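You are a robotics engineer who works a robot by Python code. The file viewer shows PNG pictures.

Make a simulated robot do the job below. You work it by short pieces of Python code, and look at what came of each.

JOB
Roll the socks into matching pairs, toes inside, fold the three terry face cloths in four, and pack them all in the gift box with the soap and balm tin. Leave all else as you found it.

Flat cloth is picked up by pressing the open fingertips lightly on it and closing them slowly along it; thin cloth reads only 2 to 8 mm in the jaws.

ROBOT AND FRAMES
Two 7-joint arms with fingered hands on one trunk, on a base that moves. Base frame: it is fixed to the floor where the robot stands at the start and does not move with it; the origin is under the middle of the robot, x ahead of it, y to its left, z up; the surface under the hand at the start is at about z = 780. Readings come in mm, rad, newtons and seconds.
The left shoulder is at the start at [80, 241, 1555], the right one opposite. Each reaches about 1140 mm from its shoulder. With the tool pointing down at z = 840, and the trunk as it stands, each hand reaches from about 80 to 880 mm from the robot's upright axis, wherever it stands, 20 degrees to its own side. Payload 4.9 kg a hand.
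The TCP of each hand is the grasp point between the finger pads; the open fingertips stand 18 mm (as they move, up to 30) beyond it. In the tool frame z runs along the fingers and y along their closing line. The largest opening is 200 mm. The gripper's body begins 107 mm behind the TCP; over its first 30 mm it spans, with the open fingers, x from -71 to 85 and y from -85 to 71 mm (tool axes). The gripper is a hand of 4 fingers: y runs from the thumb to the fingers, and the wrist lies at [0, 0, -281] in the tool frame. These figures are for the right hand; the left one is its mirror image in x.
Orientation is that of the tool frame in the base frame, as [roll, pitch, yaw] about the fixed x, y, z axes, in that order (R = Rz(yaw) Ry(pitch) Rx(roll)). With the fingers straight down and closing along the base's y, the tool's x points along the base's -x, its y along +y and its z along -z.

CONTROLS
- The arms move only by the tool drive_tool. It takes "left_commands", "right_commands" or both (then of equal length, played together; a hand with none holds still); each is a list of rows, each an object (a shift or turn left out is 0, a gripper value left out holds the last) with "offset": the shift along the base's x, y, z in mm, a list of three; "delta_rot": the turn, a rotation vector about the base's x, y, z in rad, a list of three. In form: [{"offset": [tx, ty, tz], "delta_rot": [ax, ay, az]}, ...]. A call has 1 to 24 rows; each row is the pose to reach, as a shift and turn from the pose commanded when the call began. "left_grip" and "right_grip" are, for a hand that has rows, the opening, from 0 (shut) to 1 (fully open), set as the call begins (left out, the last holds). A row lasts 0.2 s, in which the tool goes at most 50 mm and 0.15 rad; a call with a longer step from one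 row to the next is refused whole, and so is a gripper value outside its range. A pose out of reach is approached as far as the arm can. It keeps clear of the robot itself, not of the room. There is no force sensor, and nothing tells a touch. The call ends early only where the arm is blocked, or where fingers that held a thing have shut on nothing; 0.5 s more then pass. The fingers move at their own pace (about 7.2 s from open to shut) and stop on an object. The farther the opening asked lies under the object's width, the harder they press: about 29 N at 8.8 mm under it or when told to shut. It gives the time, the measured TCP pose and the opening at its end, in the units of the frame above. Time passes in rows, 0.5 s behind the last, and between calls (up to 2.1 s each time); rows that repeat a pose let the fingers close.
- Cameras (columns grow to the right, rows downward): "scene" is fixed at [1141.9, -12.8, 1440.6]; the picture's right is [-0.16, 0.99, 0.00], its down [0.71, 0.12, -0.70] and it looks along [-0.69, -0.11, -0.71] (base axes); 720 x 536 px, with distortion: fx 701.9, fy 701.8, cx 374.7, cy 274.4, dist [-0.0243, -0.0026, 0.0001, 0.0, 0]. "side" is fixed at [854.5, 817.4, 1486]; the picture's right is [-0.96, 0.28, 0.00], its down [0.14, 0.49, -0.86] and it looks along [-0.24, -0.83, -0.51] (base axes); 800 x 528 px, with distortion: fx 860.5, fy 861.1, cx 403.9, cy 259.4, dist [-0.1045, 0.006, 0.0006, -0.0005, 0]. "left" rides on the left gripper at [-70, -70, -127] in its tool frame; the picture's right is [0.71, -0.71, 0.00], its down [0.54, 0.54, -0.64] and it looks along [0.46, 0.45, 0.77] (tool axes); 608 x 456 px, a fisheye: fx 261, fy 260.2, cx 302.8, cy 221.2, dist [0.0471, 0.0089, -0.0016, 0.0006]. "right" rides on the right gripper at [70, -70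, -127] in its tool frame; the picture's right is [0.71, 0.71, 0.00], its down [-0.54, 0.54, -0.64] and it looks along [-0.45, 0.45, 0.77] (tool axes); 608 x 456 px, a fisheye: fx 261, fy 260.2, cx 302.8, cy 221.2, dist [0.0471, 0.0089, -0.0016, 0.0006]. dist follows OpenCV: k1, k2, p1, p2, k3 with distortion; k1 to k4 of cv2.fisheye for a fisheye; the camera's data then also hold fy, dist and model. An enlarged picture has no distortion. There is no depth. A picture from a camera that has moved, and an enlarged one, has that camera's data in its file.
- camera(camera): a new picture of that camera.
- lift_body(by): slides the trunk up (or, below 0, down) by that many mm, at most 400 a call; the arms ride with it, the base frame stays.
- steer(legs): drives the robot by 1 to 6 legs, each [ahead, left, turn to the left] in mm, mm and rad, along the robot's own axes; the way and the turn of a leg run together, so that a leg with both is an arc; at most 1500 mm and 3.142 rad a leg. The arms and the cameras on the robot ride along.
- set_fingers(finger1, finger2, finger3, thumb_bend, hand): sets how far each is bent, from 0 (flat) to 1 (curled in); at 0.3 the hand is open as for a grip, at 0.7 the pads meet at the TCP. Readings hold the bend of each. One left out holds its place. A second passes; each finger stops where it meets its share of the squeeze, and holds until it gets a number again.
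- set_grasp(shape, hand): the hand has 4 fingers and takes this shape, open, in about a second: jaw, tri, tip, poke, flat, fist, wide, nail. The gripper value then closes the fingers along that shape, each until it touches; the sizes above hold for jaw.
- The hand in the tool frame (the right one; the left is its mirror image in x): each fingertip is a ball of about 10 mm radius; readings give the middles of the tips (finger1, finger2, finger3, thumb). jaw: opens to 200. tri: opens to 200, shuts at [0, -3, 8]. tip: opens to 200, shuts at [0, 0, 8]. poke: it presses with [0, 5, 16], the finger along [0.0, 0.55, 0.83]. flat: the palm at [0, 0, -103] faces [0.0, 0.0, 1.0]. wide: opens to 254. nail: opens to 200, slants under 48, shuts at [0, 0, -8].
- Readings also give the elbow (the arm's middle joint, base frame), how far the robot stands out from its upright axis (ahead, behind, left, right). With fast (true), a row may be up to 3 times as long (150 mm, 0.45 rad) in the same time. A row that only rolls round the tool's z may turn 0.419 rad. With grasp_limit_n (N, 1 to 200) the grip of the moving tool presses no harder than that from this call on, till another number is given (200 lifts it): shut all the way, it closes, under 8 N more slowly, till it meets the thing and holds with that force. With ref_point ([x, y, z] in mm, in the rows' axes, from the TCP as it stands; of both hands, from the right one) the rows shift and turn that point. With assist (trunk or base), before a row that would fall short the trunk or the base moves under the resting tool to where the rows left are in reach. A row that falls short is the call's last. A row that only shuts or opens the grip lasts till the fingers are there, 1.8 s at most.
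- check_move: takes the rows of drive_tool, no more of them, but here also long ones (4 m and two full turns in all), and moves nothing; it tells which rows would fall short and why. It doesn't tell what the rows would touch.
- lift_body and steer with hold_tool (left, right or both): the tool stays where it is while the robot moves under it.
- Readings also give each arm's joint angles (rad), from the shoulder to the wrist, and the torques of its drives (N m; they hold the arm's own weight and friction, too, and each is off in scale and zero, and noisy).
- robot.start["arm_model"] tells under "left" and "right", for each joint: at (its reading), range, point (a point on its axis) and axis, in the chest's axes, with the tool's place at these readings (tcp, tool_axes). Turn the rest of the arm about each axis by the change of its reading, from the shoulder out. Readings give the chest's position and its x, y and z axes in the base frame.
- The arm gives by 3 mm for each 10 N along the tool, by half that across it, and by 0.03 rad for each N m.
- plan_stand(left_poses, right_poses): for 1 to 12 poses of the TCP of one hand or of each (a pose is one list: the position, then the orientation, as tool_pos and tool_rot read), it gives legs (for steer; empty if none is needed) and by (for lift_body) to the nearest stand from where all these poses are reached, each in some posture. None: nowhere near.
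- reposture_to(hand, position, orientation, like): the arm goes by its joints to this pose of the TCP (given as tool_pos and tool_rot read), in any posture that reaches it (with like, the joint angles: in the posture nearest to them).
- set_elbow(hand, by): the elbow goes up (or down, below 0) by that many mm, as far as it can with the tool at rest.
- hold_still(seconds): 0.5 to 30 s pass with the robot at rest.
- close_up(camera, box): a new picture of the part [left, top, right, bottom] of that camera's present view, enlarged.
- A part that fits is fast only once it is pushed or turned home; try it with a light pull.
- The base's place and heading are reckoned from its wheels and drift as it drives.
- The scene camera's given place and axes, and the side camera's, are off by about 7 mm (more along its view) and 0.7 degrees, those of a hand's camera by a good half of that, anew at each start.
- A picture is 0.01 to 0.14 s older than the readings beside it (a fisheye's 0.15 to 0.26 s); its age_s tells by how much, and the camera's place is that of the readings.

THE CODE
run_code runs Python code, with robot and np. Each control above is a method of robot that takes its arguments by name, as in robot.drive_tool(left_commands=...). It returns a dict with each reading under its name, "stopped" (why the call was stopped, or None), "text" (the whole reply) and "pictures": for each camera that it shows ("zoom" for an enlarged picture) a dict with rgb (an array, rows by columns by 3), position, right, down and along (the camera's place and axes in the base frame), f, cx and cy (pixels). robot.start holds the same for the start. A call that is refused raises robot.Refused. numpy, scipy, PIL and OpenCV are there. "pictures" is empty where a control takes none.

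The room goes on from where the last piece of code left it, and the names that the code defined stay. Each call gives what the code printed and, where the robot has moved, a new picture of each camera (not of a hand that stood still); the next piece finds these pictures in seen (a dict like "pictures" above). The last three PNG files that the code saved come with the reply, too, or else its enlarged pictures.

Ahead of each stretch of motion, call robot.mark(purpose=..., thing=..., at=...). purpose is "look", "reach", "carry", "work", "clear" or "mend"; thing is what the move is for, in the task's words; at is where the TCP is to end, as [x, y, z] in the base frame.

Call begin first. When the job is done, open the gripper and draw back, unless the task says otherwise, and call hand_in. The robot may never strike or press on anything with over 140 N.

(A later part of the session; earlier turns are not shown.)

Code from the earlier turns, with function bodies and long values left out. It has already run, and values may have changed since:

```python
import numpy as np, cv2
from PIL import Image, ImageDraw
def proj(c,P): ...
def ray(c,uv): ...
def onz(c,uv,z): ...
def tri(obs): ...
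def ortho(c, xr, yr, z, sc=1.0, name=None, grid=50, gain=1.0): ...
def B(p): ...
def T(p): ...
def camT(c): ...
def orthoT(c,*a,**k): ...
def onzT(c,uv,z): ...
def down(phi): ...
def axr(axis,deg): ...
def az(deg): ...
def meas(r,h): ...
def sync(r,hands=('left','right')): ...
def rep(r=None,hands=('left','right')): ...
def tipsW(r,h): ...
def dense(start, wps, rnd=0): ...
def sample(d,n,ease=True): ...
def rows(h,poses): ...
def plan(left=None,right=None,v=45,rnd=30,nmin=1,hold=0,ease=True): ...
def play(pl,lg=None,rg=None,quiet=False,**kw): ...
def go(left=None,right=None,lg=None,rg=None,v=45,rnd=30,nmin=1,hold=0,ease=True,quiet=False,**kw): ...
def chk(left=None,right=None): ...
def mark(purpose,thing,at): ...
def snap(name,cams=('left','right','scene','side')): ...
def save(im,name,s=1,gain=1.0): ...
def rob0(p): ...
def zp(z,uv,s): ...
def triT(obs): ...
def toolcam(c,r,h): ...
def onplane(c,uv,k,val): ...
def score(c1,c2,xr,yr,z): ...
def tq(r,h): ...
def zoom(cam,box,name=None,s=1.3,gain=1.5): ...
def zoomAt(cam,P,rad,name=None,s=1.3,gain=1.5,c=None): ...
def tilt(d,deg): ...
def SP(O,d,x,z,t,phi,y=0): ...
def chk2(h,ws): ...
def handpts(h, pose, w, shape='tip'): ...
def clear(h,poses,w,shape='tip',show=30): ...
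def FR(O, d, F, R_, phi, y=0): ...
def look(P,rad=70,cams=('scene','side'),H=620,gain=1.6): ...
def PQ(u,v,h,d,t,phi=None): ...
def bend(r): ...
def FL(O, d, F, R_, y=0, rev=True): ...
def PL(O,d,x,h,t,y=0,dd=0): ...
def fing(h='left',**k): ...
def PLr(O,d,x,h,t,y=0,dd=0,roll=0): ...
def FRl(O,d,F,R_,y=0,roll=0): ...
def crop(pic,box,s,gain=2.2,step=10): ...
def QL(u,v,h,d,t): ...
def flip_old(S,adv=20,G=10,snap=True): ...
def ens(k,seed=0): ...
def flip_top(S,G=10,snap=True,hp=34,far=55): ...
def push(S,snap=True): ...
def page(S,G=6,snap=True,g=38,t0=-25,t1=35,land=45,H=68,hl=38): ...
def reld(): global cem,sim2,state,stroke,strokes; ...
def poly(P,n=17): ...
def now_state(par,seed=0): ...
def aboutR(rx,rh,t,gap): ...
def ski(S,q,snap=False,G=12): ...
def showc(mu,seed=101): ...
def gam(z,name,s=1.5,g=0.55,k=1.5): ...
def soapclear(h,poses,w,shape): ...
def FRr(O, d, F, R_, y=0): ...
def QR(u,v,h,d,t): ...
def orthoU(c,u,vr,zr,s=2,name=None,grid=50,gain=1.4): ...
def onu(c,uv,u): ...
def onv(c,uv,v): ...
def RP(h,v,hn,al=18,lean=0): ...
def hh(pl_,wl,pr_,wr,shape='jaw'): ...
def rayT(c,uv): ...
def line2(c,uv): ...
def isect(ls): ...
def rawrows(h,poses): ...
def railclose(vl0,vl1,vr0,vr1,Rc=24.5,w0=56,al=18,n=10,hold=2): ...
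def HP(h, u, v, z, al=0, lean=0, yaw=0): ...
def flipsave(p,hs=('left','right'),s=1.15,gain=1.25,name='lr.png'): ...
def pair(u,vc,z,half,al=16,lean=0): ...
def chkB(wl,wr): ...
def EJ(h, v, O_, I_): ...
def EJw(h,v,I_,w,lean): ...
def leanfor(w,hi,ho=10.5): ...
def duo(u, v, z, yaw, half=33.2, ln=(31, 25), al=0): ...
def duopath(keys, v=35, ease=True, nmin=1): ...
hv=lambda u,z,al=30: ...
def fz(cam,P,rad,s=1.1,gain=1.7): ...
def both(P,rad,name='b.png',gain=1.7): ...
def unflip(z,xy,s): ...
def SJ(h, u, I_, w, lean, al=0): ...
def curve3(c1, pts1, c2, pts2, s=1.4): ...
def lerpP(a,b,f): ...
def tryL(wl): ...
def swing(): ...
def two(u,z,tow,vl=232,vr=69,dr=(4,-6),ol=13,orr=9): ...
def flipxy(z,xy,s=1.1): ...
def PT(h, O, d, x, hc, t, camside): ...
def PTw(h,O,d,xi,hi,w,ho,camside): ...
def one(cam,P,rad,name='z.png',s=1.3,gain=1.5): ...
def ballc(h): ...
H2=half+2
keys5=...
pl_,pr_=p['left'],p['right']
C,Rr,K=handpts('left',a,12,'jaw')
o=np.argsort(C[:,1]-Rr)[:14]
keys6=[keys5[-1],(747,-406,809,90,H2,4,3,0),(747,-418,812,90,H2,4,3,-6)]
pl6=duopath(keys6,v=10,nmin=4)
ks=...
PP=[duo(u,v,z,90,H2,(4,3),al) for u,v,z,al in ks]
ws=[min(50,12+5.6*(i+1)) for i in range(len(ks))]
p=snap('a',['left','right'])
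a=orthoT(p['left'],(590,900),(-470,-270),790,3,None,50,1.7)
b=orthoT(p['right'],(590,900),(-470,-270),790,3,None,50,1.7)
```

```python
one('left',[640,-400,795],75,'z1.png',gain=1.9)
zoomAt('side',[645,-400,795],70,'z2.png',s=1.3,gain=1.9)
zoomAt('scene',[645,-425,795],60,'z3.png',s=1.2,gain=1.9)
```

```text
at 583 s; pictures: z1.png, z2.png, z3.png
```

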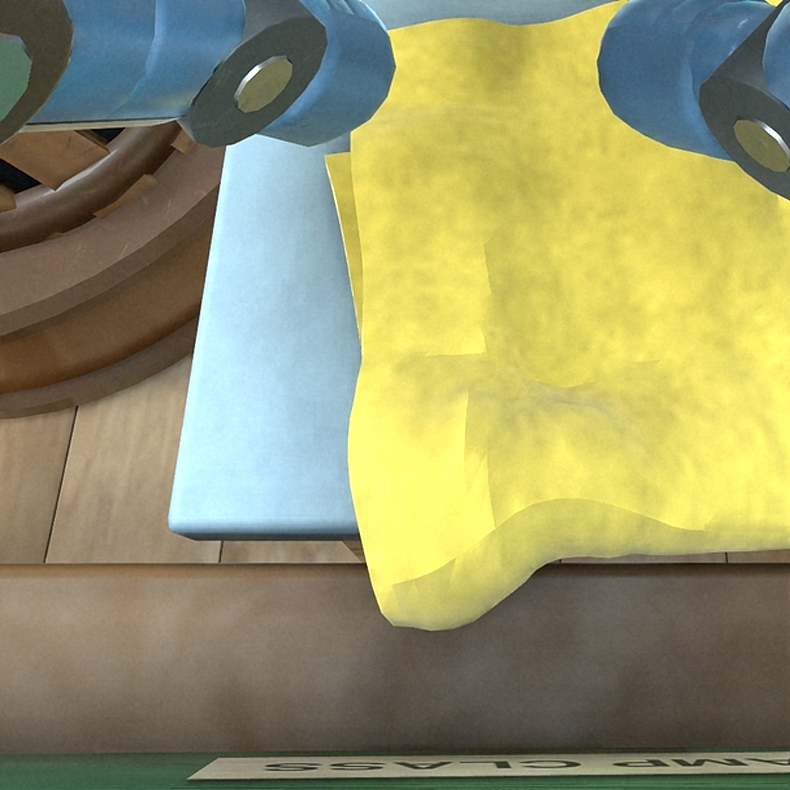

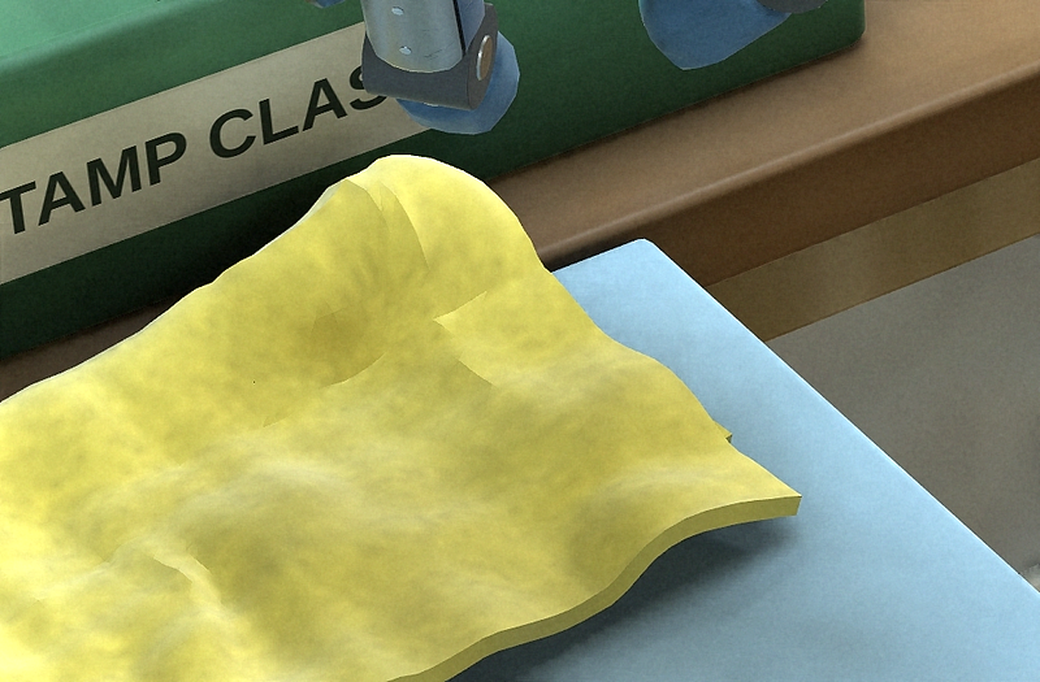

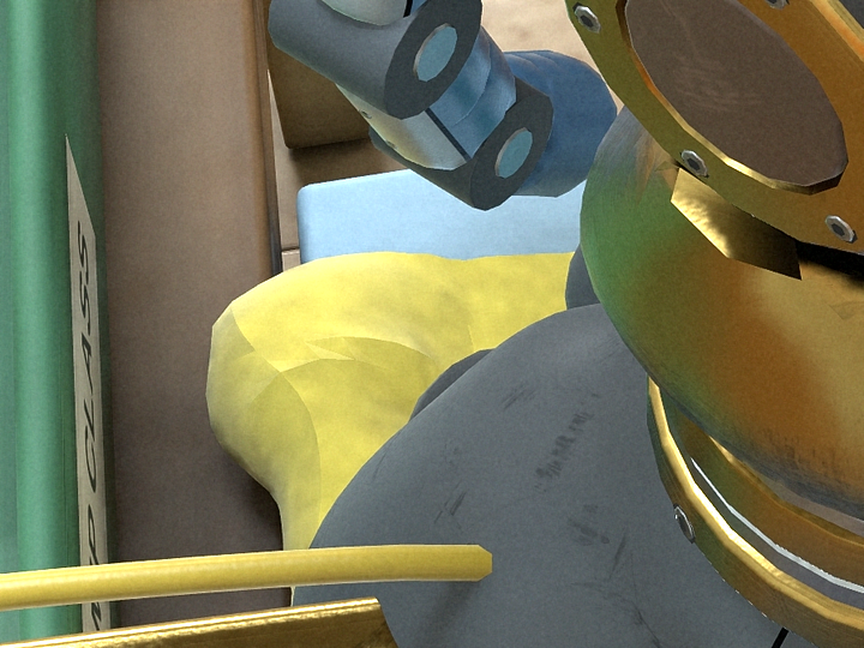

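```python
OL=(655,-321); OR_=(825,-311.5)
l0=PTw('left',OL,270,42,22,56,11.5,0); r0=PT('right',OR_,270,35,21,0,0)
lh=(l0[0]+[0,0,45],l0[1]); rh=(r0[0]+[0,0,45],r0[1])
print(hh(l0,56,r0,50)); clear('left',[lh,l0],56,'jaw'); clear('right',[rh,r0],50,'jaw'); chkB([lh,l0],[rh,r0])
mark('mend','yellow face cloth',l0[0])
go([lh,l0],[rh,r0],lg=0.28,v=25,rnd=15)
p=snap('a',['left','right']); flipsave(p)
look([740,-335,790],140,cams=('side',),H=700,gain=1.9)
```

```text
43.4
clear {'table': (1.0, 1, 0)}
clear {'table': (10.5, 1, 0)}
['every row is in reach']
left pos [ 654.6 -334.7  804.6] err [-0.4  0.3  0. ] roterr 0.3 y [ 0.7   0.7  -0.14] z [ 0.   -0.19 -0.98] w 56.1 jaw q [-0.27  0.9  -1.8   1.2   0.95 -0.97  2.48]
right pos [ 824.5 -346.5  809. ] err [-0.5 -0.  -0. ] roterr 0.2 y [-0.71  0.71  0.  ] z [-0.  0. -1.] w 51.0 jaw q [ 1.12  0.96 -2.06  1.54  0.91 -1.16 -1.64]
t 585.1 stopped None base [257. -16.] 0.0 chest z 1555.0
at 585 s; pictures: scene, right, left, side, lr.png, look.png
```

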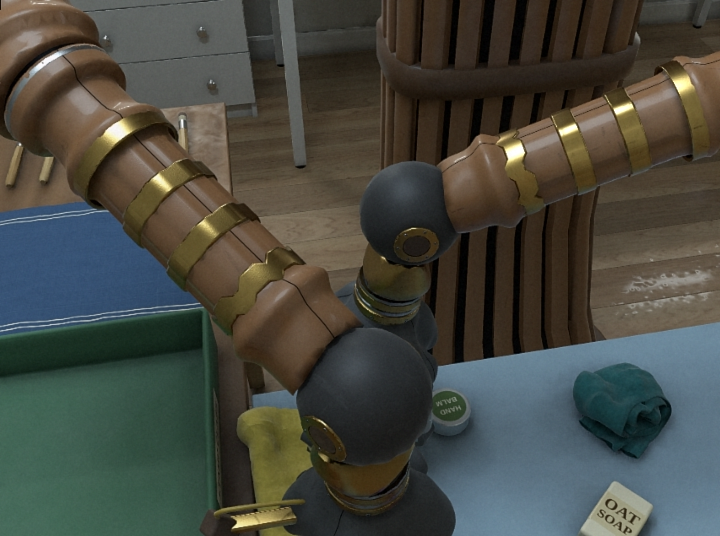

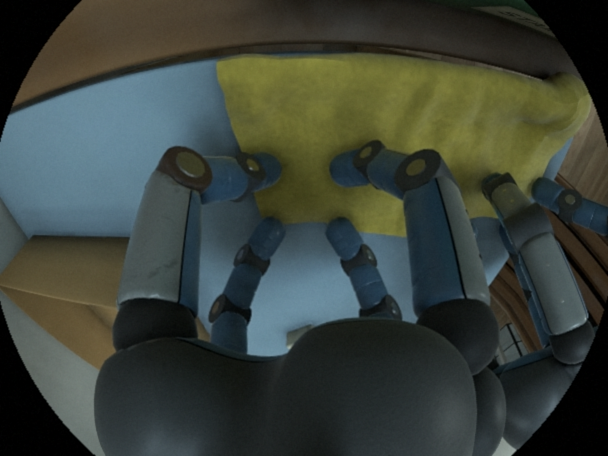

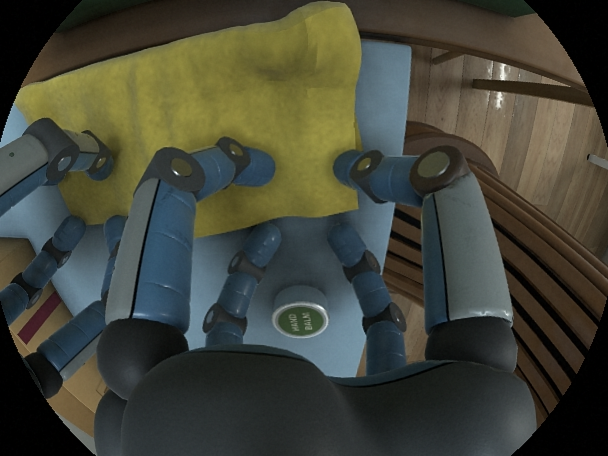

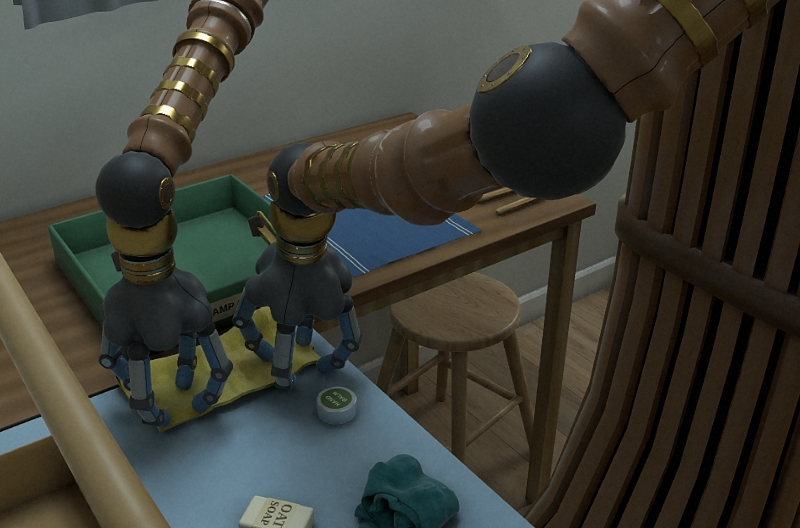

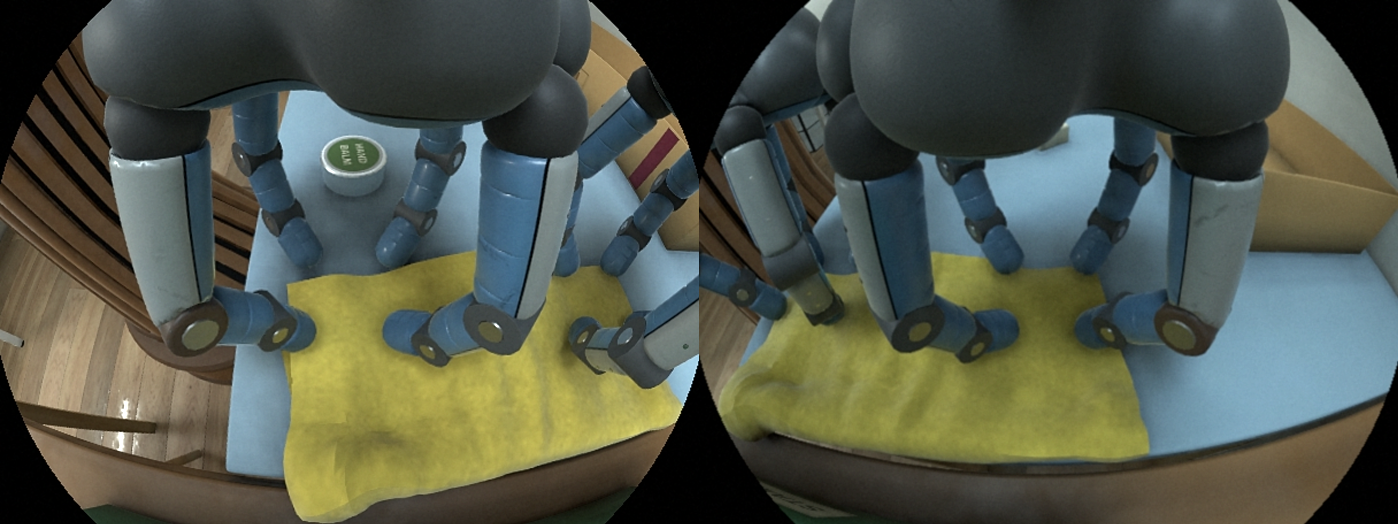

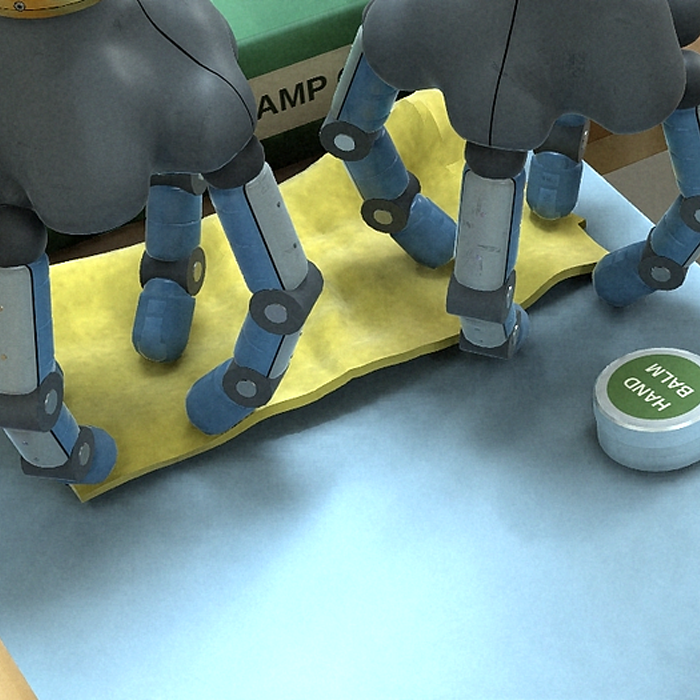

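```python
WH=[(52,19),(47,17.5),(41,16.5),(36,16),(30,16),(25,16),(19,16),(14,16),(10,16),(10,16),(10,16),(10,16)]
Lc=[PTw('left',OL,270,42,hi,w,10.8,0) for w,hi in WH]
Rc=[PT('right',OR_,270,35,hc,0,0) for hc in [19.5,19,19,19,19,19,19,19,19,19,19,19]]
clear('left',Lc[-3:],10,'jaw'); print(min(hh(a,w,b,w) for a,b,(w,_) in zip(Lc,Rc,WH)))
play({'left':Lc,'right':Rc},lg=0,rg=0,grasp_limit_n=10)
look([740,-335,790],140,cams=('side',),H=700,gain=1.9)
p=snap('a',['left','right']); flipsave(p)
```

```text
clear {'table': (0.3, 2, 0)}
38.4
left pos [ 655.9 -350.5  803.8] err [0.9 0.3 2.6] roterr 0.3 y [ 0.71  0.69 -0.17] z [ 0.   -0.24 -0.97] w 2.2 jaw q [-0.29  0.89 -1.8   1.17  0.94 -0.91  2.47]
right pos [ 823.2 -346.8  808.5] err [-1.8 -0.3  1.5] roterr 0.4 y [-0.71  0.71  0.01] z [-0.01  0.   -1.  ] w 8.0 jaw q [ 1.12  0.96 -2.06  1.53  0.91 -1.16 -1.64]
t 587.7 stopped None base [257. -16.] 0.0 chest z 1555.8
at 588 s; pictures: scene, right, left, side, look.png, lr.png
```

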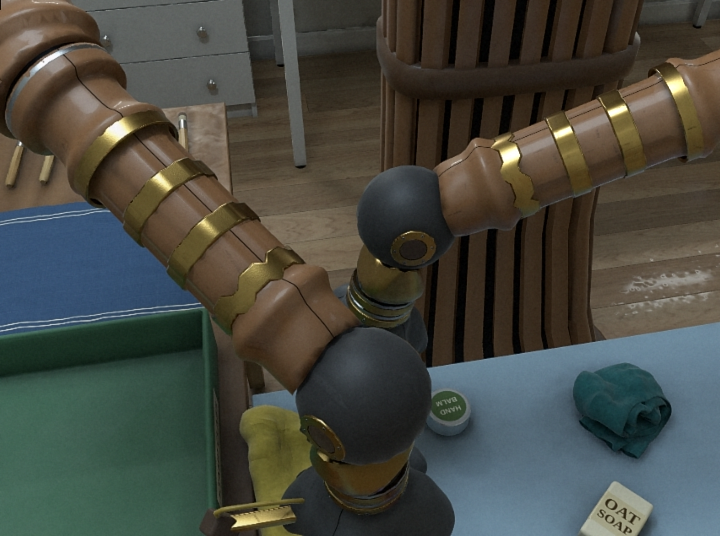

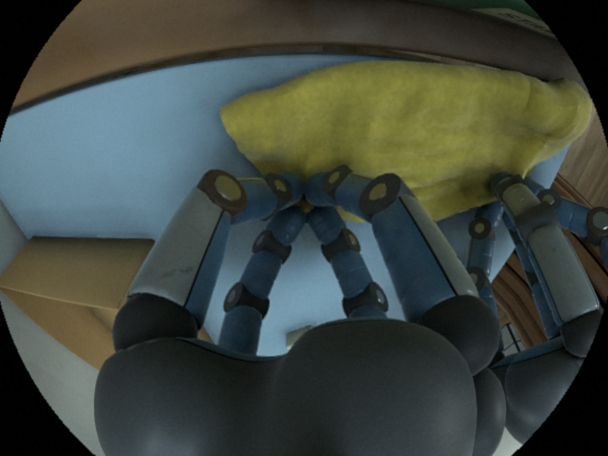

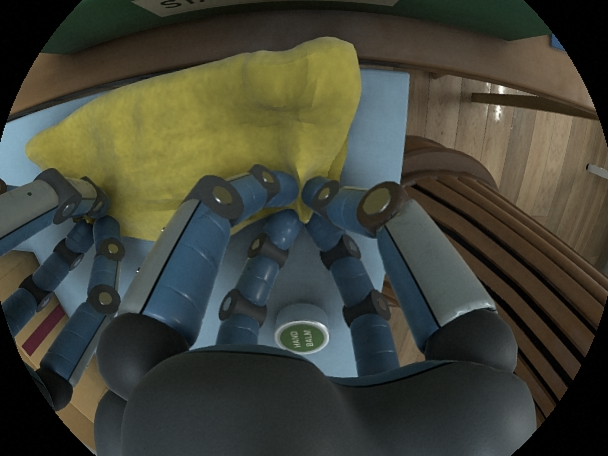

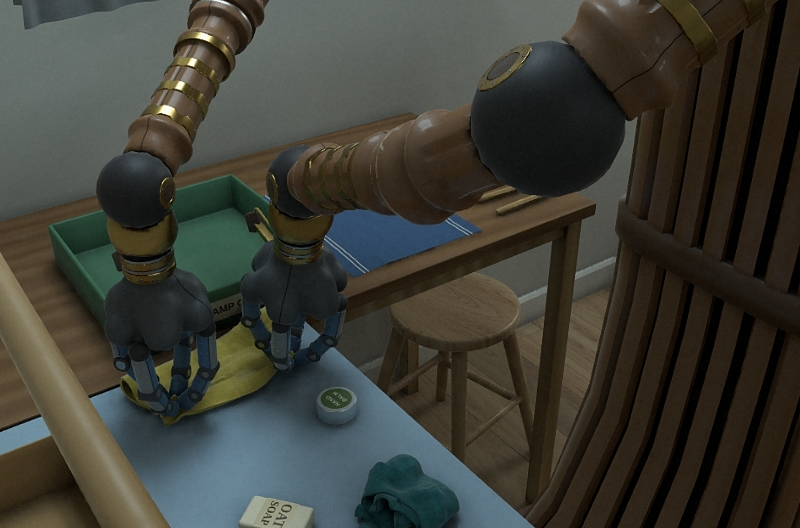

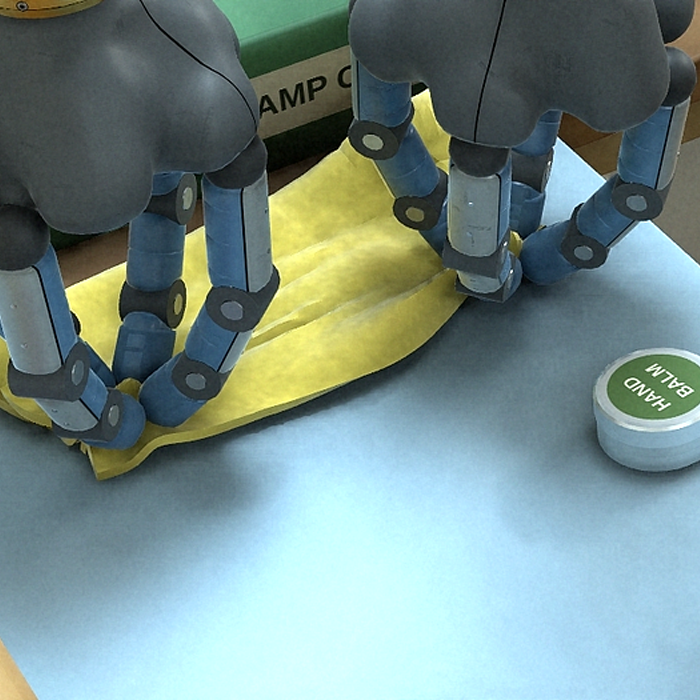

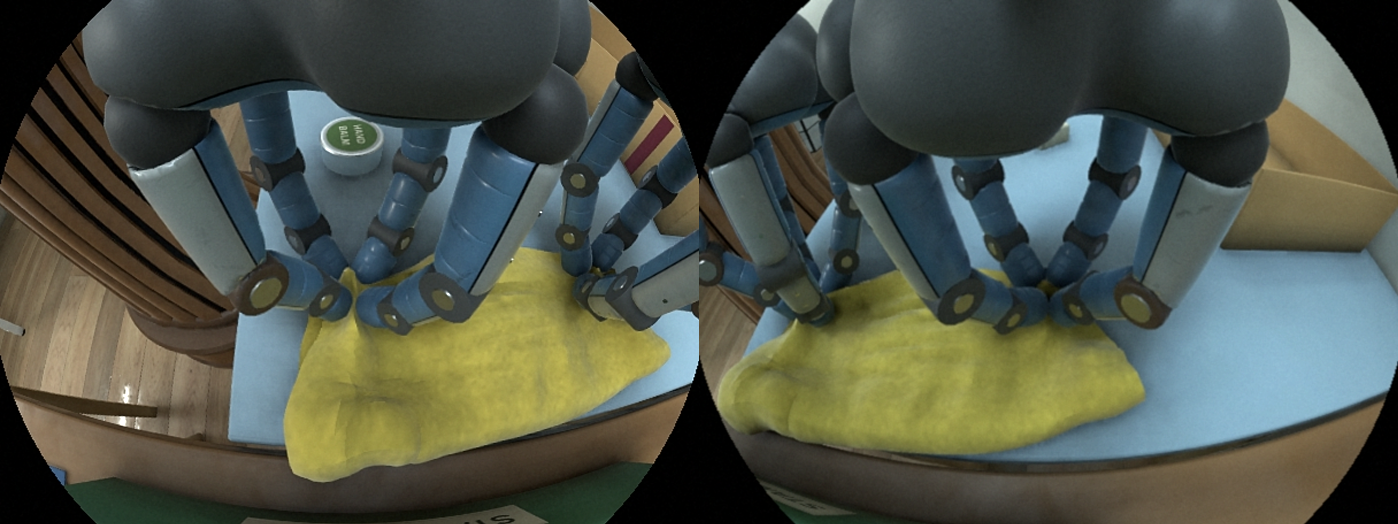

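```python
cl,cr=ballc('left'),ballc('right'); print(cl,cr)
l1=HP('left',660,-354,846,-6,0,90); r1=HP('right',819,-350,846,0,0,90)
print(hh(l1,5,r1,8))
go([l1],[r1],v=12,nmin=5)
look([740,-345,810],150,cams=('side',),H=800,gain=1.9)
p=snap('a',['left','right']); flipsave(p)
```

```text
[ 655.         -352.71700433  793.4       ] [ 825.  -346.5  799. ]
25.6
left pos [ 659.2 -353.2  854.6] err [-0.8 -0.   0.6] roterr 0.2 y [ 0.71  0.7  -0.08] z [-0.   -0.1  -0.99] w 2.2 jaw q [-0.35  0.98 -1.76  1.19  1.04 -1.1   2.48]
right pos [ 817.8 -350.6  854.4] err [-1.2 -0.6  0.4] roterr 0.3 y [-0.7   0.71  0.  ] z [-0.  0. -1.] w 7.8 jaw q [ 1.17  1.01 -2.05  1.66  0.93 -1.22 -1.6 ]
t 589.3 stopped None base [256. -16.] 0.0 chest z 1555.9
at 589 s; pictures: scene, right, left, side, look.png, lr.png
```

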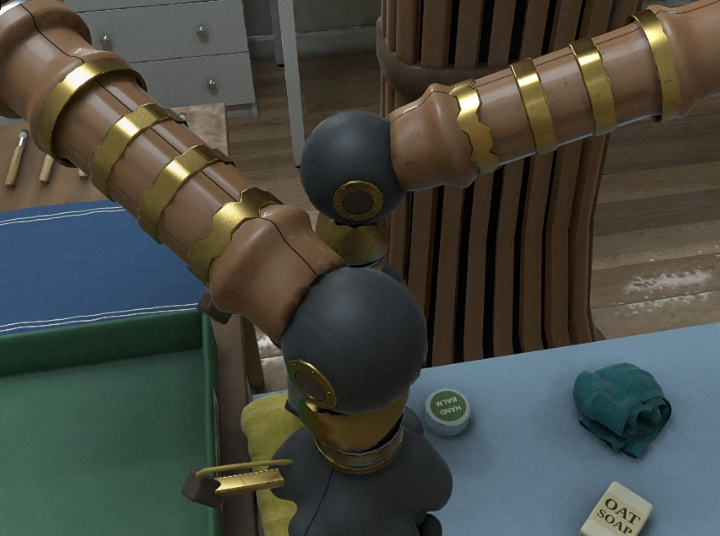

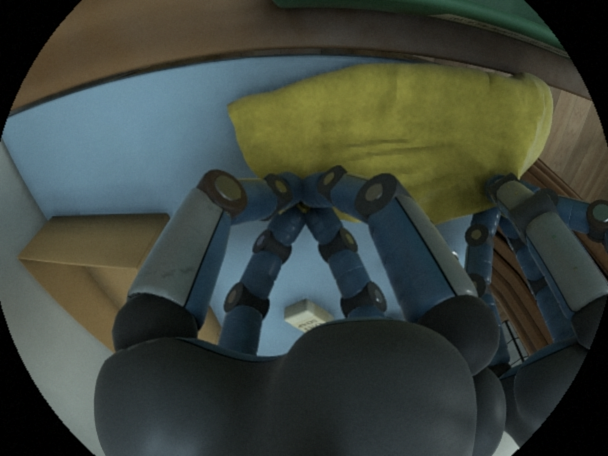

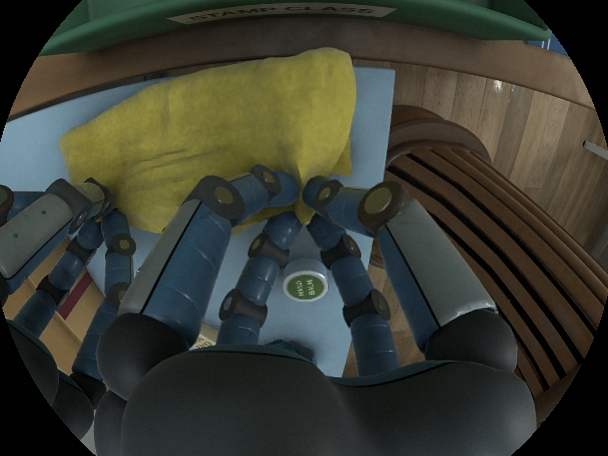

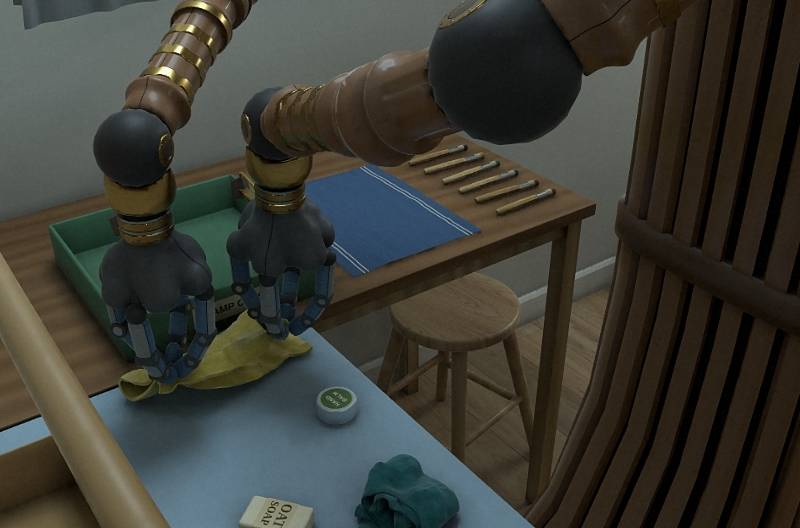

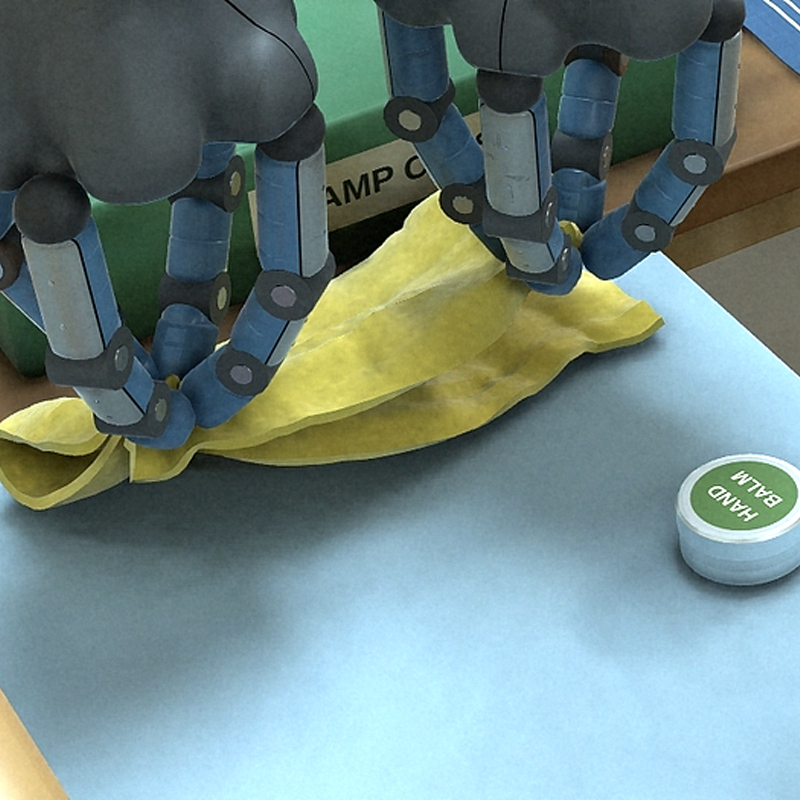

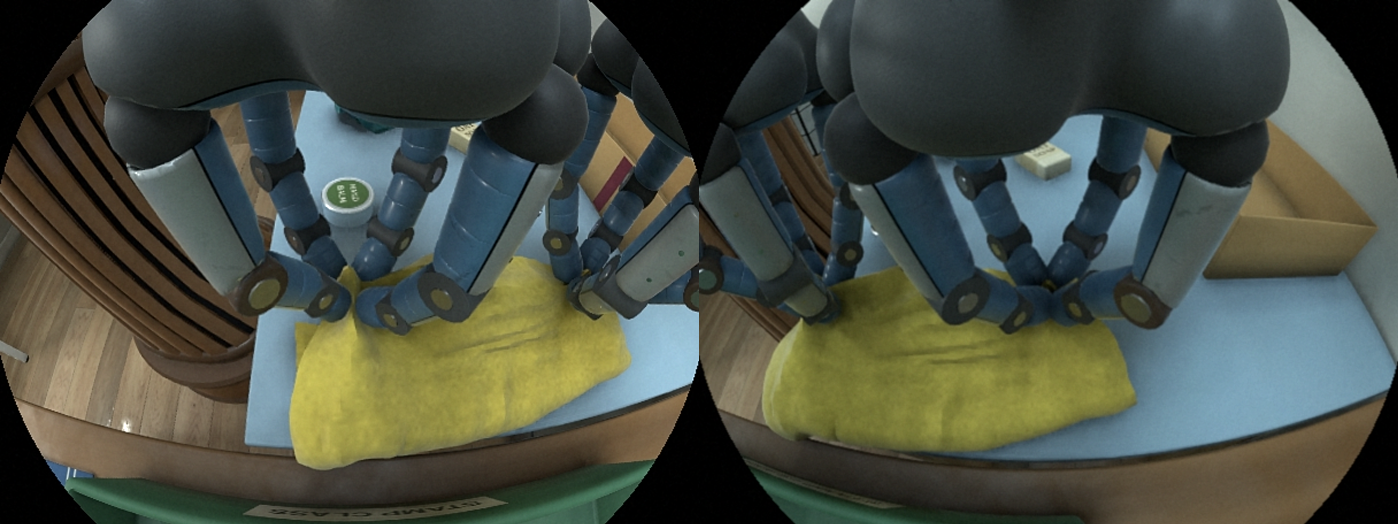

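```python
l2=HP('left',661,-382,842,-8,0,90); l3=HP('left',660,-388,818,-12,0,90); l4=HP('left',658,-384,799,-14,0,90)
r2=HP('right',819,-351,835,0,0,90); r3=HP('right',819,-350,818,0,0,90); r4=HP('right',819,-350,806,0,0,90)
print(min(hh(a,5,b,8) for a,b in [(l2,r2),(l3,r3),(l4,r4)])); clear('left',[l2,l3,l4],5,'jaw'); chkB([l2,l3,l4],[r2,r3,r4])
go([l2,l3,l4],[r2,r3,r4],v=12,rnd=10)
look([720,-365,800],150,cams=('side',),H=800,gain=1.9)
p=snap('a',['left','right']); flipsave(p)
```

```text
24.7
clear {'table': (6.4, 2, 0)}
['every row is in reach']
left pos [ 657.7 -382.2  807.9] err [-0.3 -0.1  1.1] roterr 0.4 y [ 0.7   0.69 -0.17] z [ 0.   -0.24 -0.97] w 0.7 jaw q [-0.39  0.91 -1.74  1.07  1.   -0.9   2.44]
right pos [ 817.3 -350.6  814.8] err [-1.7 -0.6  0.8] roterr 0.4 y [-0.71  0.71  0.01] z [-0.01  0.   -1.  ] w 7.8 jaw q [ 1.14  0.96 -2.07  1.57  0.91 -1.17 -1.63]
t 591.1 stopped None base [257. -16.] 0.0 chest z 1555.3
at 591 s; pictures: scene, right, left, side, look.png, lr.png
```

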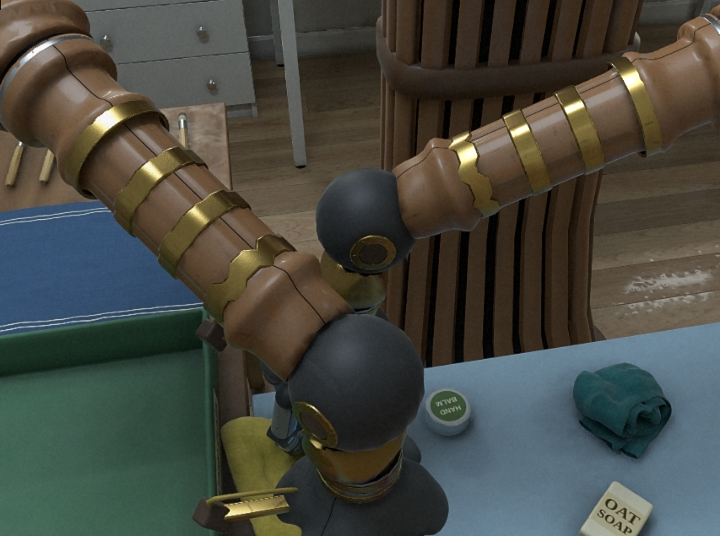

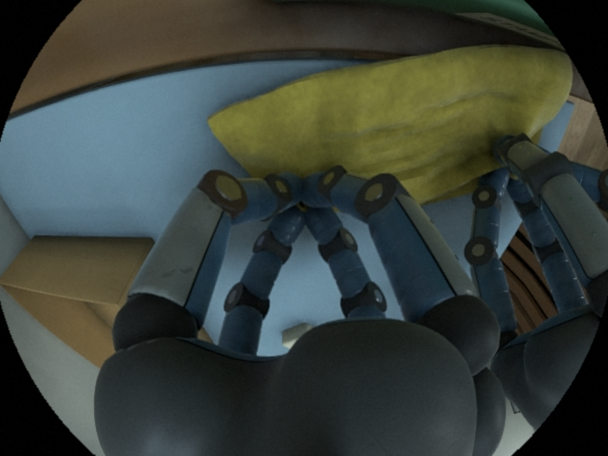

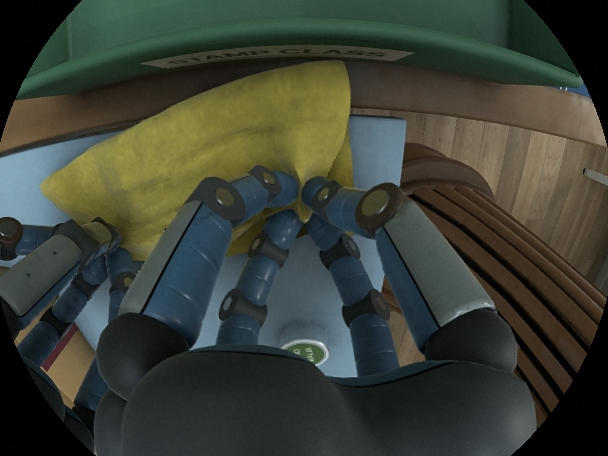

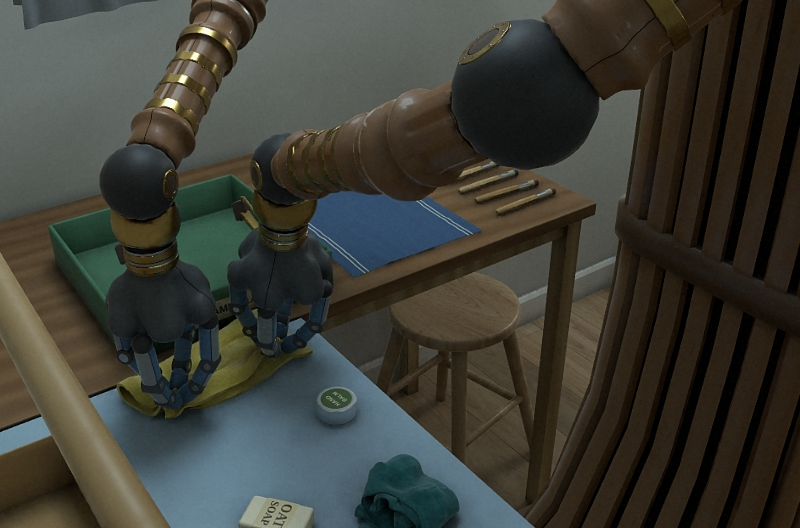

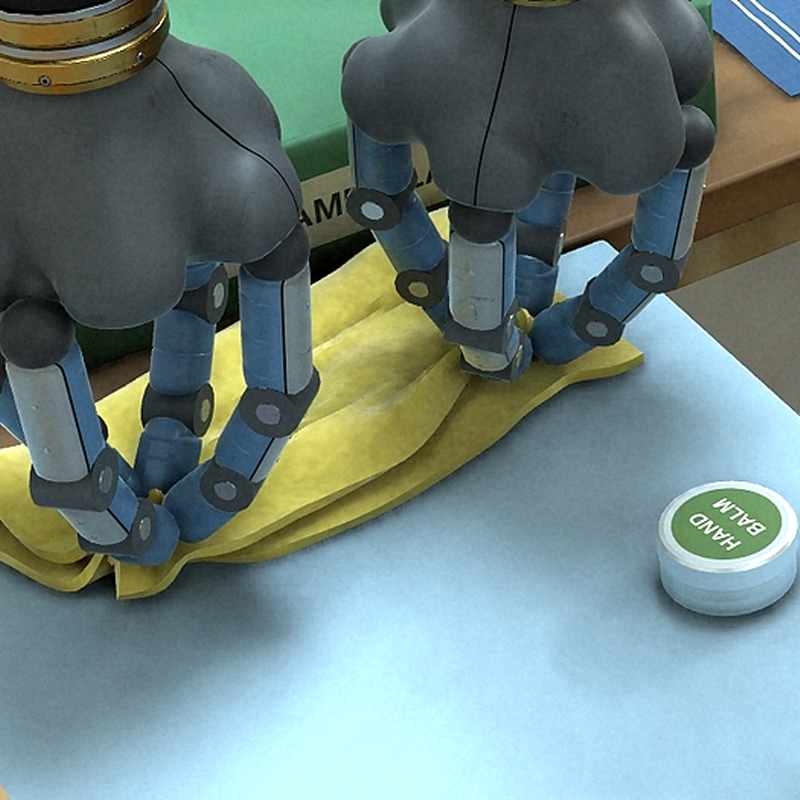

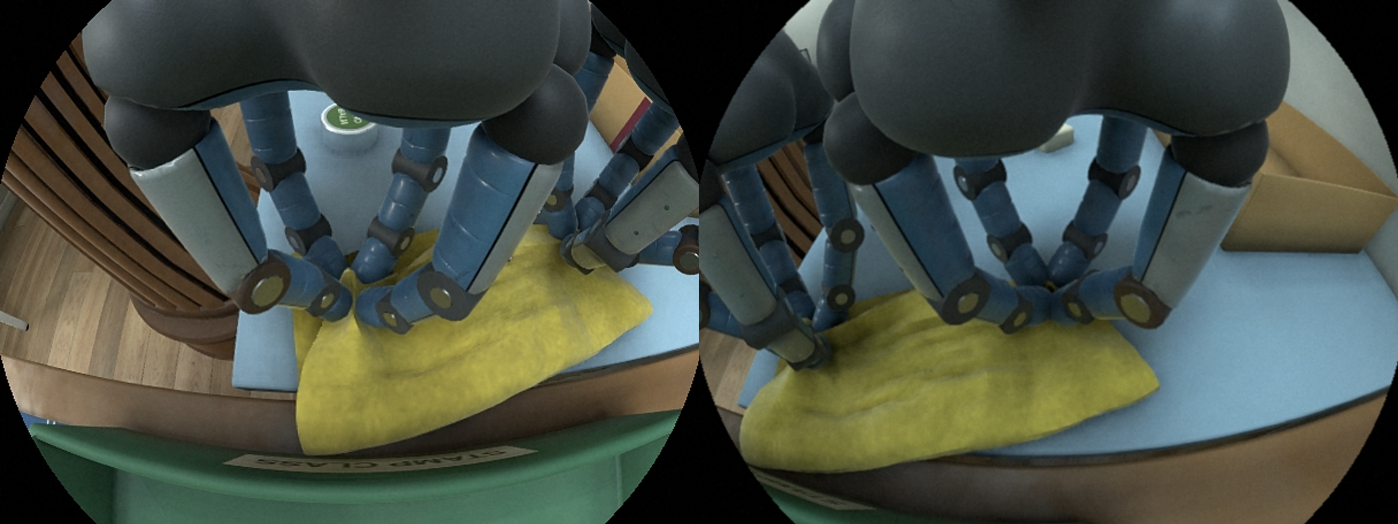

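```python
l5=HP('left',658,-383,796.3,-14,0,90); l6=HP('left',657,-324,796.3,-14,0,90)
r5=HP('right',819,-350,804,0,0,90); r6=HP('right',820,-324,804,0,0,90)
clear('left',[l6],5,'jaw'); clear('left',[HP('left',657,-326,803,-10,0,90)],50,'jaw')
mark('work','yellow face cloth',l6[0])
Ls=[l5]+[lerpP(l5,l6,f) for f in (0.08,0.2,0.36,0.54,0.72,0.88,1)]; Rs=[r5]+[lerpP(r5,r6,f) for f in (0.08,0.2,0.36,0.54,0.72,0.88,1)]
play({'left':Ls,'right':Rs})
look([730,-335,800],150,cams=('side',),H=800,gain=1.9)
p=snap('a',['left','right']); flipsave(p)
```

```text
clear {'tin': (28.5, 0, 1), 'table': (3.7, 0, 0)}
clear {'table': (8.2, 0, 0)}
left pos [ 656.2 -322.6  806.5] err [-0.8 -0.5  2.4] roterr 0.2 y [ 0.71  0.69 -0.17] z [-0.   -0.24 -0.97] w 0.6 jaw q [-0.19  0.88 -1.84  1.26  0.91 -0.93  2.49]
right pos [ 818.7 -324.4  812.6] err [-1.3 -0.4  0.6] roterr 0.3 y [-0.71  0.71  0.  ] z [-0.  0. -1.] w 7.8 jaw q [ 1.1   0.95 -2.07  1.57  0.89 -1.17 -1.58]
t 593.2 stopped None base [257. -16.] 0.0 chest z 1555.5
at 593 s; pictures: scene, right, left, side, look.png, lr.png
```

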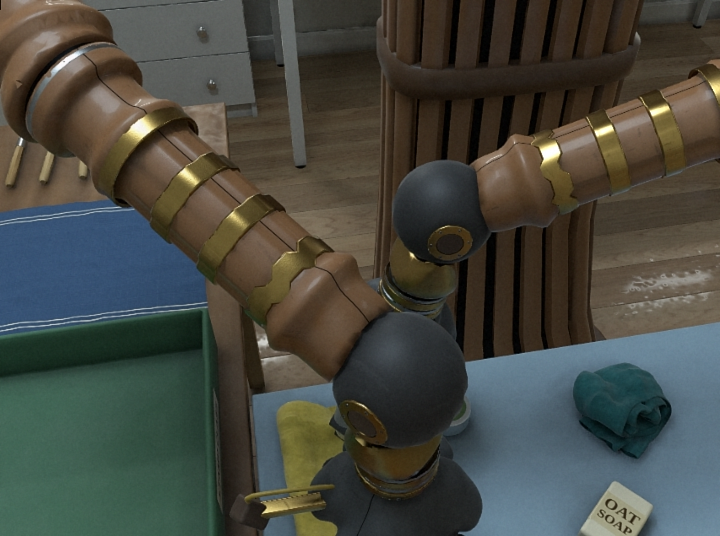

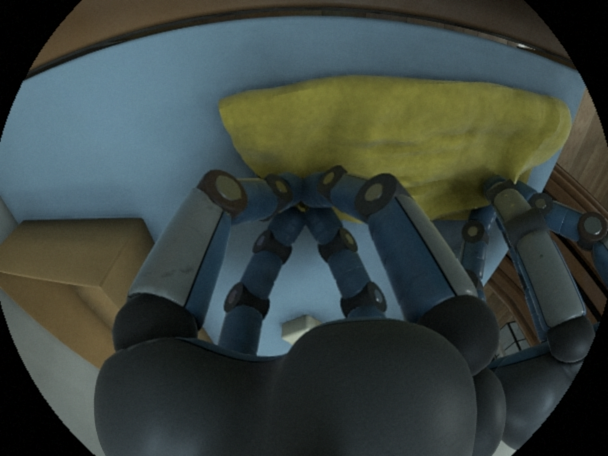

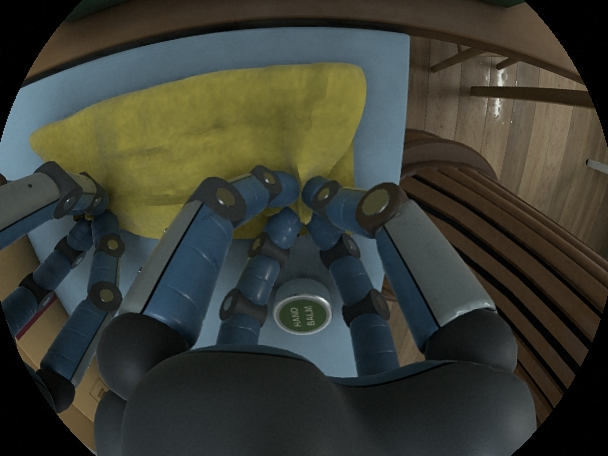

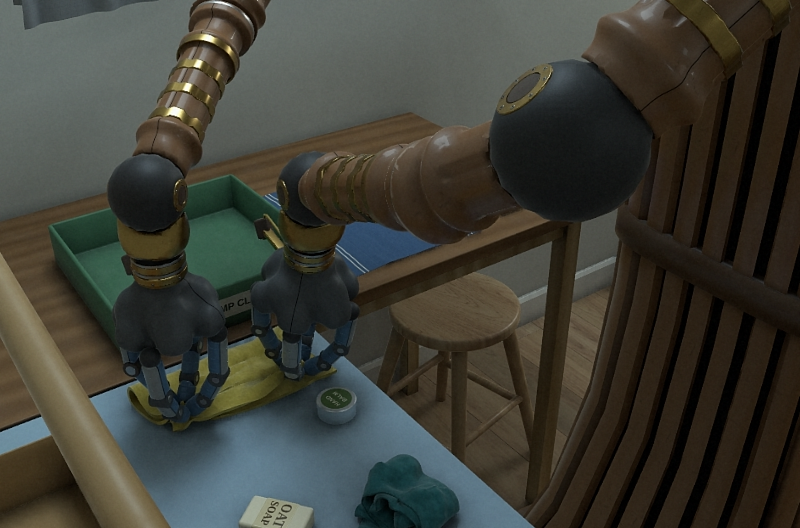

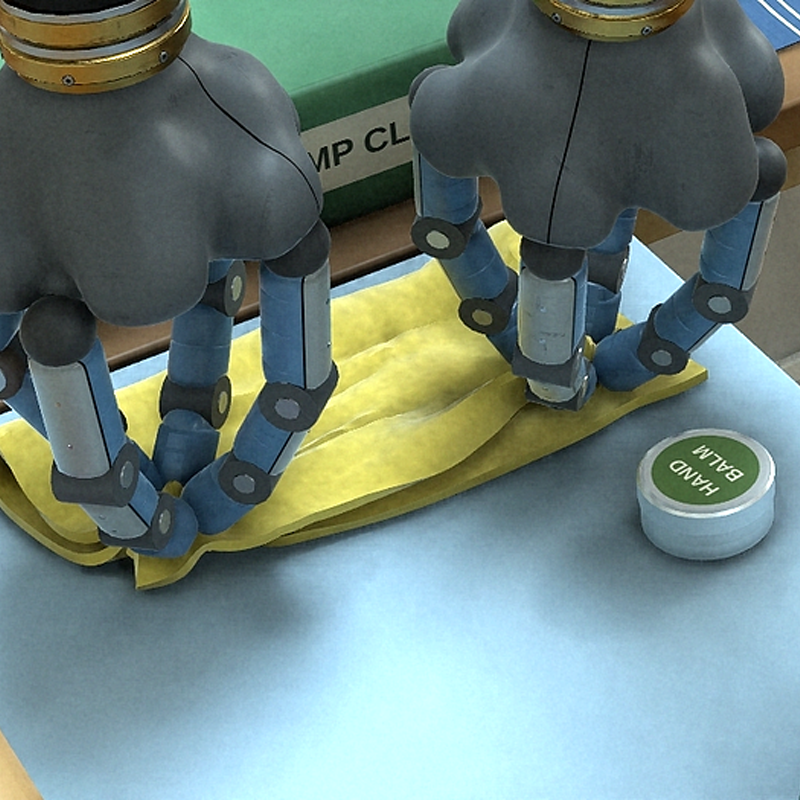

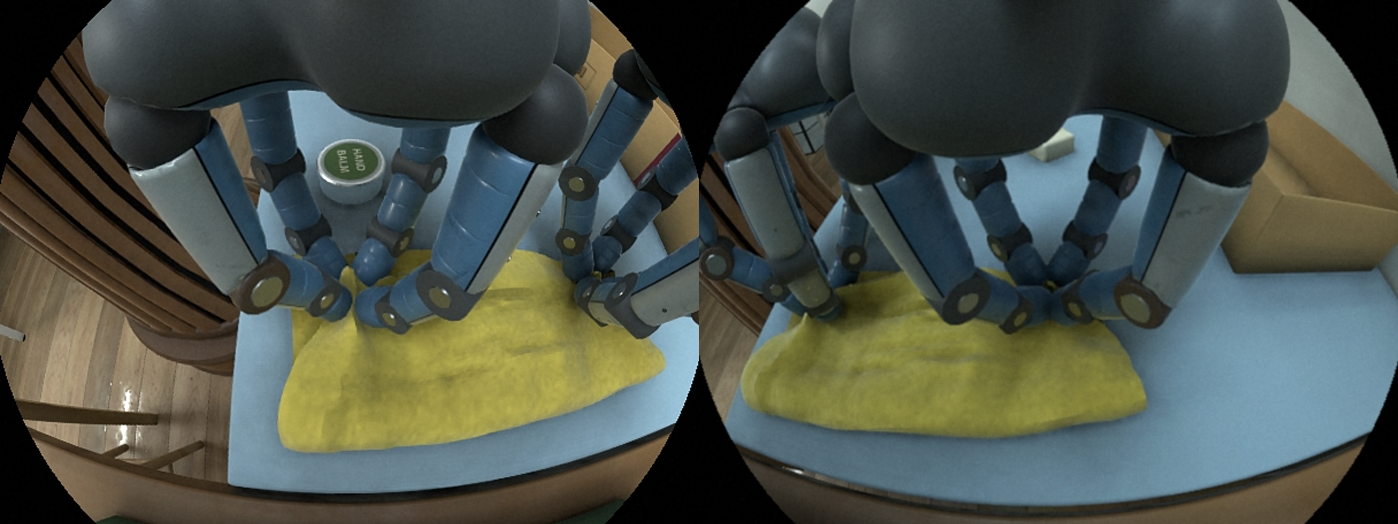

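```python
ks=[(657,-324,800,-13,820,-324,804),(657,-324,802,-12,820,-324,805),(657,-324,803,-11,821,-324,805),(657,-324,804,-10,821,-324,806),(657,-324,805,-9,821,-324,806),(657,-324,806,-8,822,-324,807),(657,-324,809,-7,822,-324,810),(657,-324,816,-6,822,-324,817),(656,-324,835,-5,824,-326,835)]
Ls=[HP('left',a,b,c,d,0,90) for a,b,c,d,_,_,_ in ks]; Rs=[HP('right',e,f,g,0,0,90) for _,_,_,_,e,f,g in ks]
print(min(hh(a,min(56,5.6*(i+1)),b,min(56,8+5.6*(i+1))) for i,(a,b) in enumerate(zip(Ls,Rs))))
lw=[HP('left',650,-300,900,0,0,80),HP('left',690,-120,1020,6,0,35),HP('left',780,0,1090,10,0,5)]
rw=[HP('right',836,-338,865,0,0,90),HP('right',846,-348,880,0,2,90)]
mark('clear','yellow face cloth',lw[-1][0])
play({'left':Ls,'right':Rs},lg=0.28,rg=0.28,quiet=True)
pl=plan(lw,rw,v=45)
print(min(hh(a,56,b,56) for a,b in zip(pl['left'],pl['right'])))
play(pl)
p=snap('a',['right','scene','side'])
a=orthoT(p['right'],(590,900),(-450,-250),792,3,None,50,1.7); b=orthoT(p['side'],(590,900),(-450,-250),792,3,None,50,1.9)
Image.fromarray(np.concatenate([a,b],1)).save('o.png')
look([740,-345,790],150,cams=('side',),H=800,gain=1.9)
```

```text
32.1
39.1
left pos [ 7.786e+02 -1.000e-01  1.099e+03] err [-0.   0.   1.1] roterr 0.4 y [ 0.75 -0.65  0.13] z [ 0.18  0.01 -0.98] w 54.7 jaw q [ 0.4   1.63 -2.07  2.15  1.15 -1.18  1.16]
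right pos [ 844.8 -348.1  887.7] err [-1.4 -0.1 -0.3] roterr 0.4 y [-0.7   0.71  0.03] z [-0.04  0.   -1.  ] w 56.6 jaw q [ 1.1   1.05 -1.98  1.63  1.03 -1.28 -1.63]
t 598.5 stopped None base [256. -16.] 0.0 chest z 1557.4
at 598 s; pictures: scene, right, left, side, o.png, look.png
```

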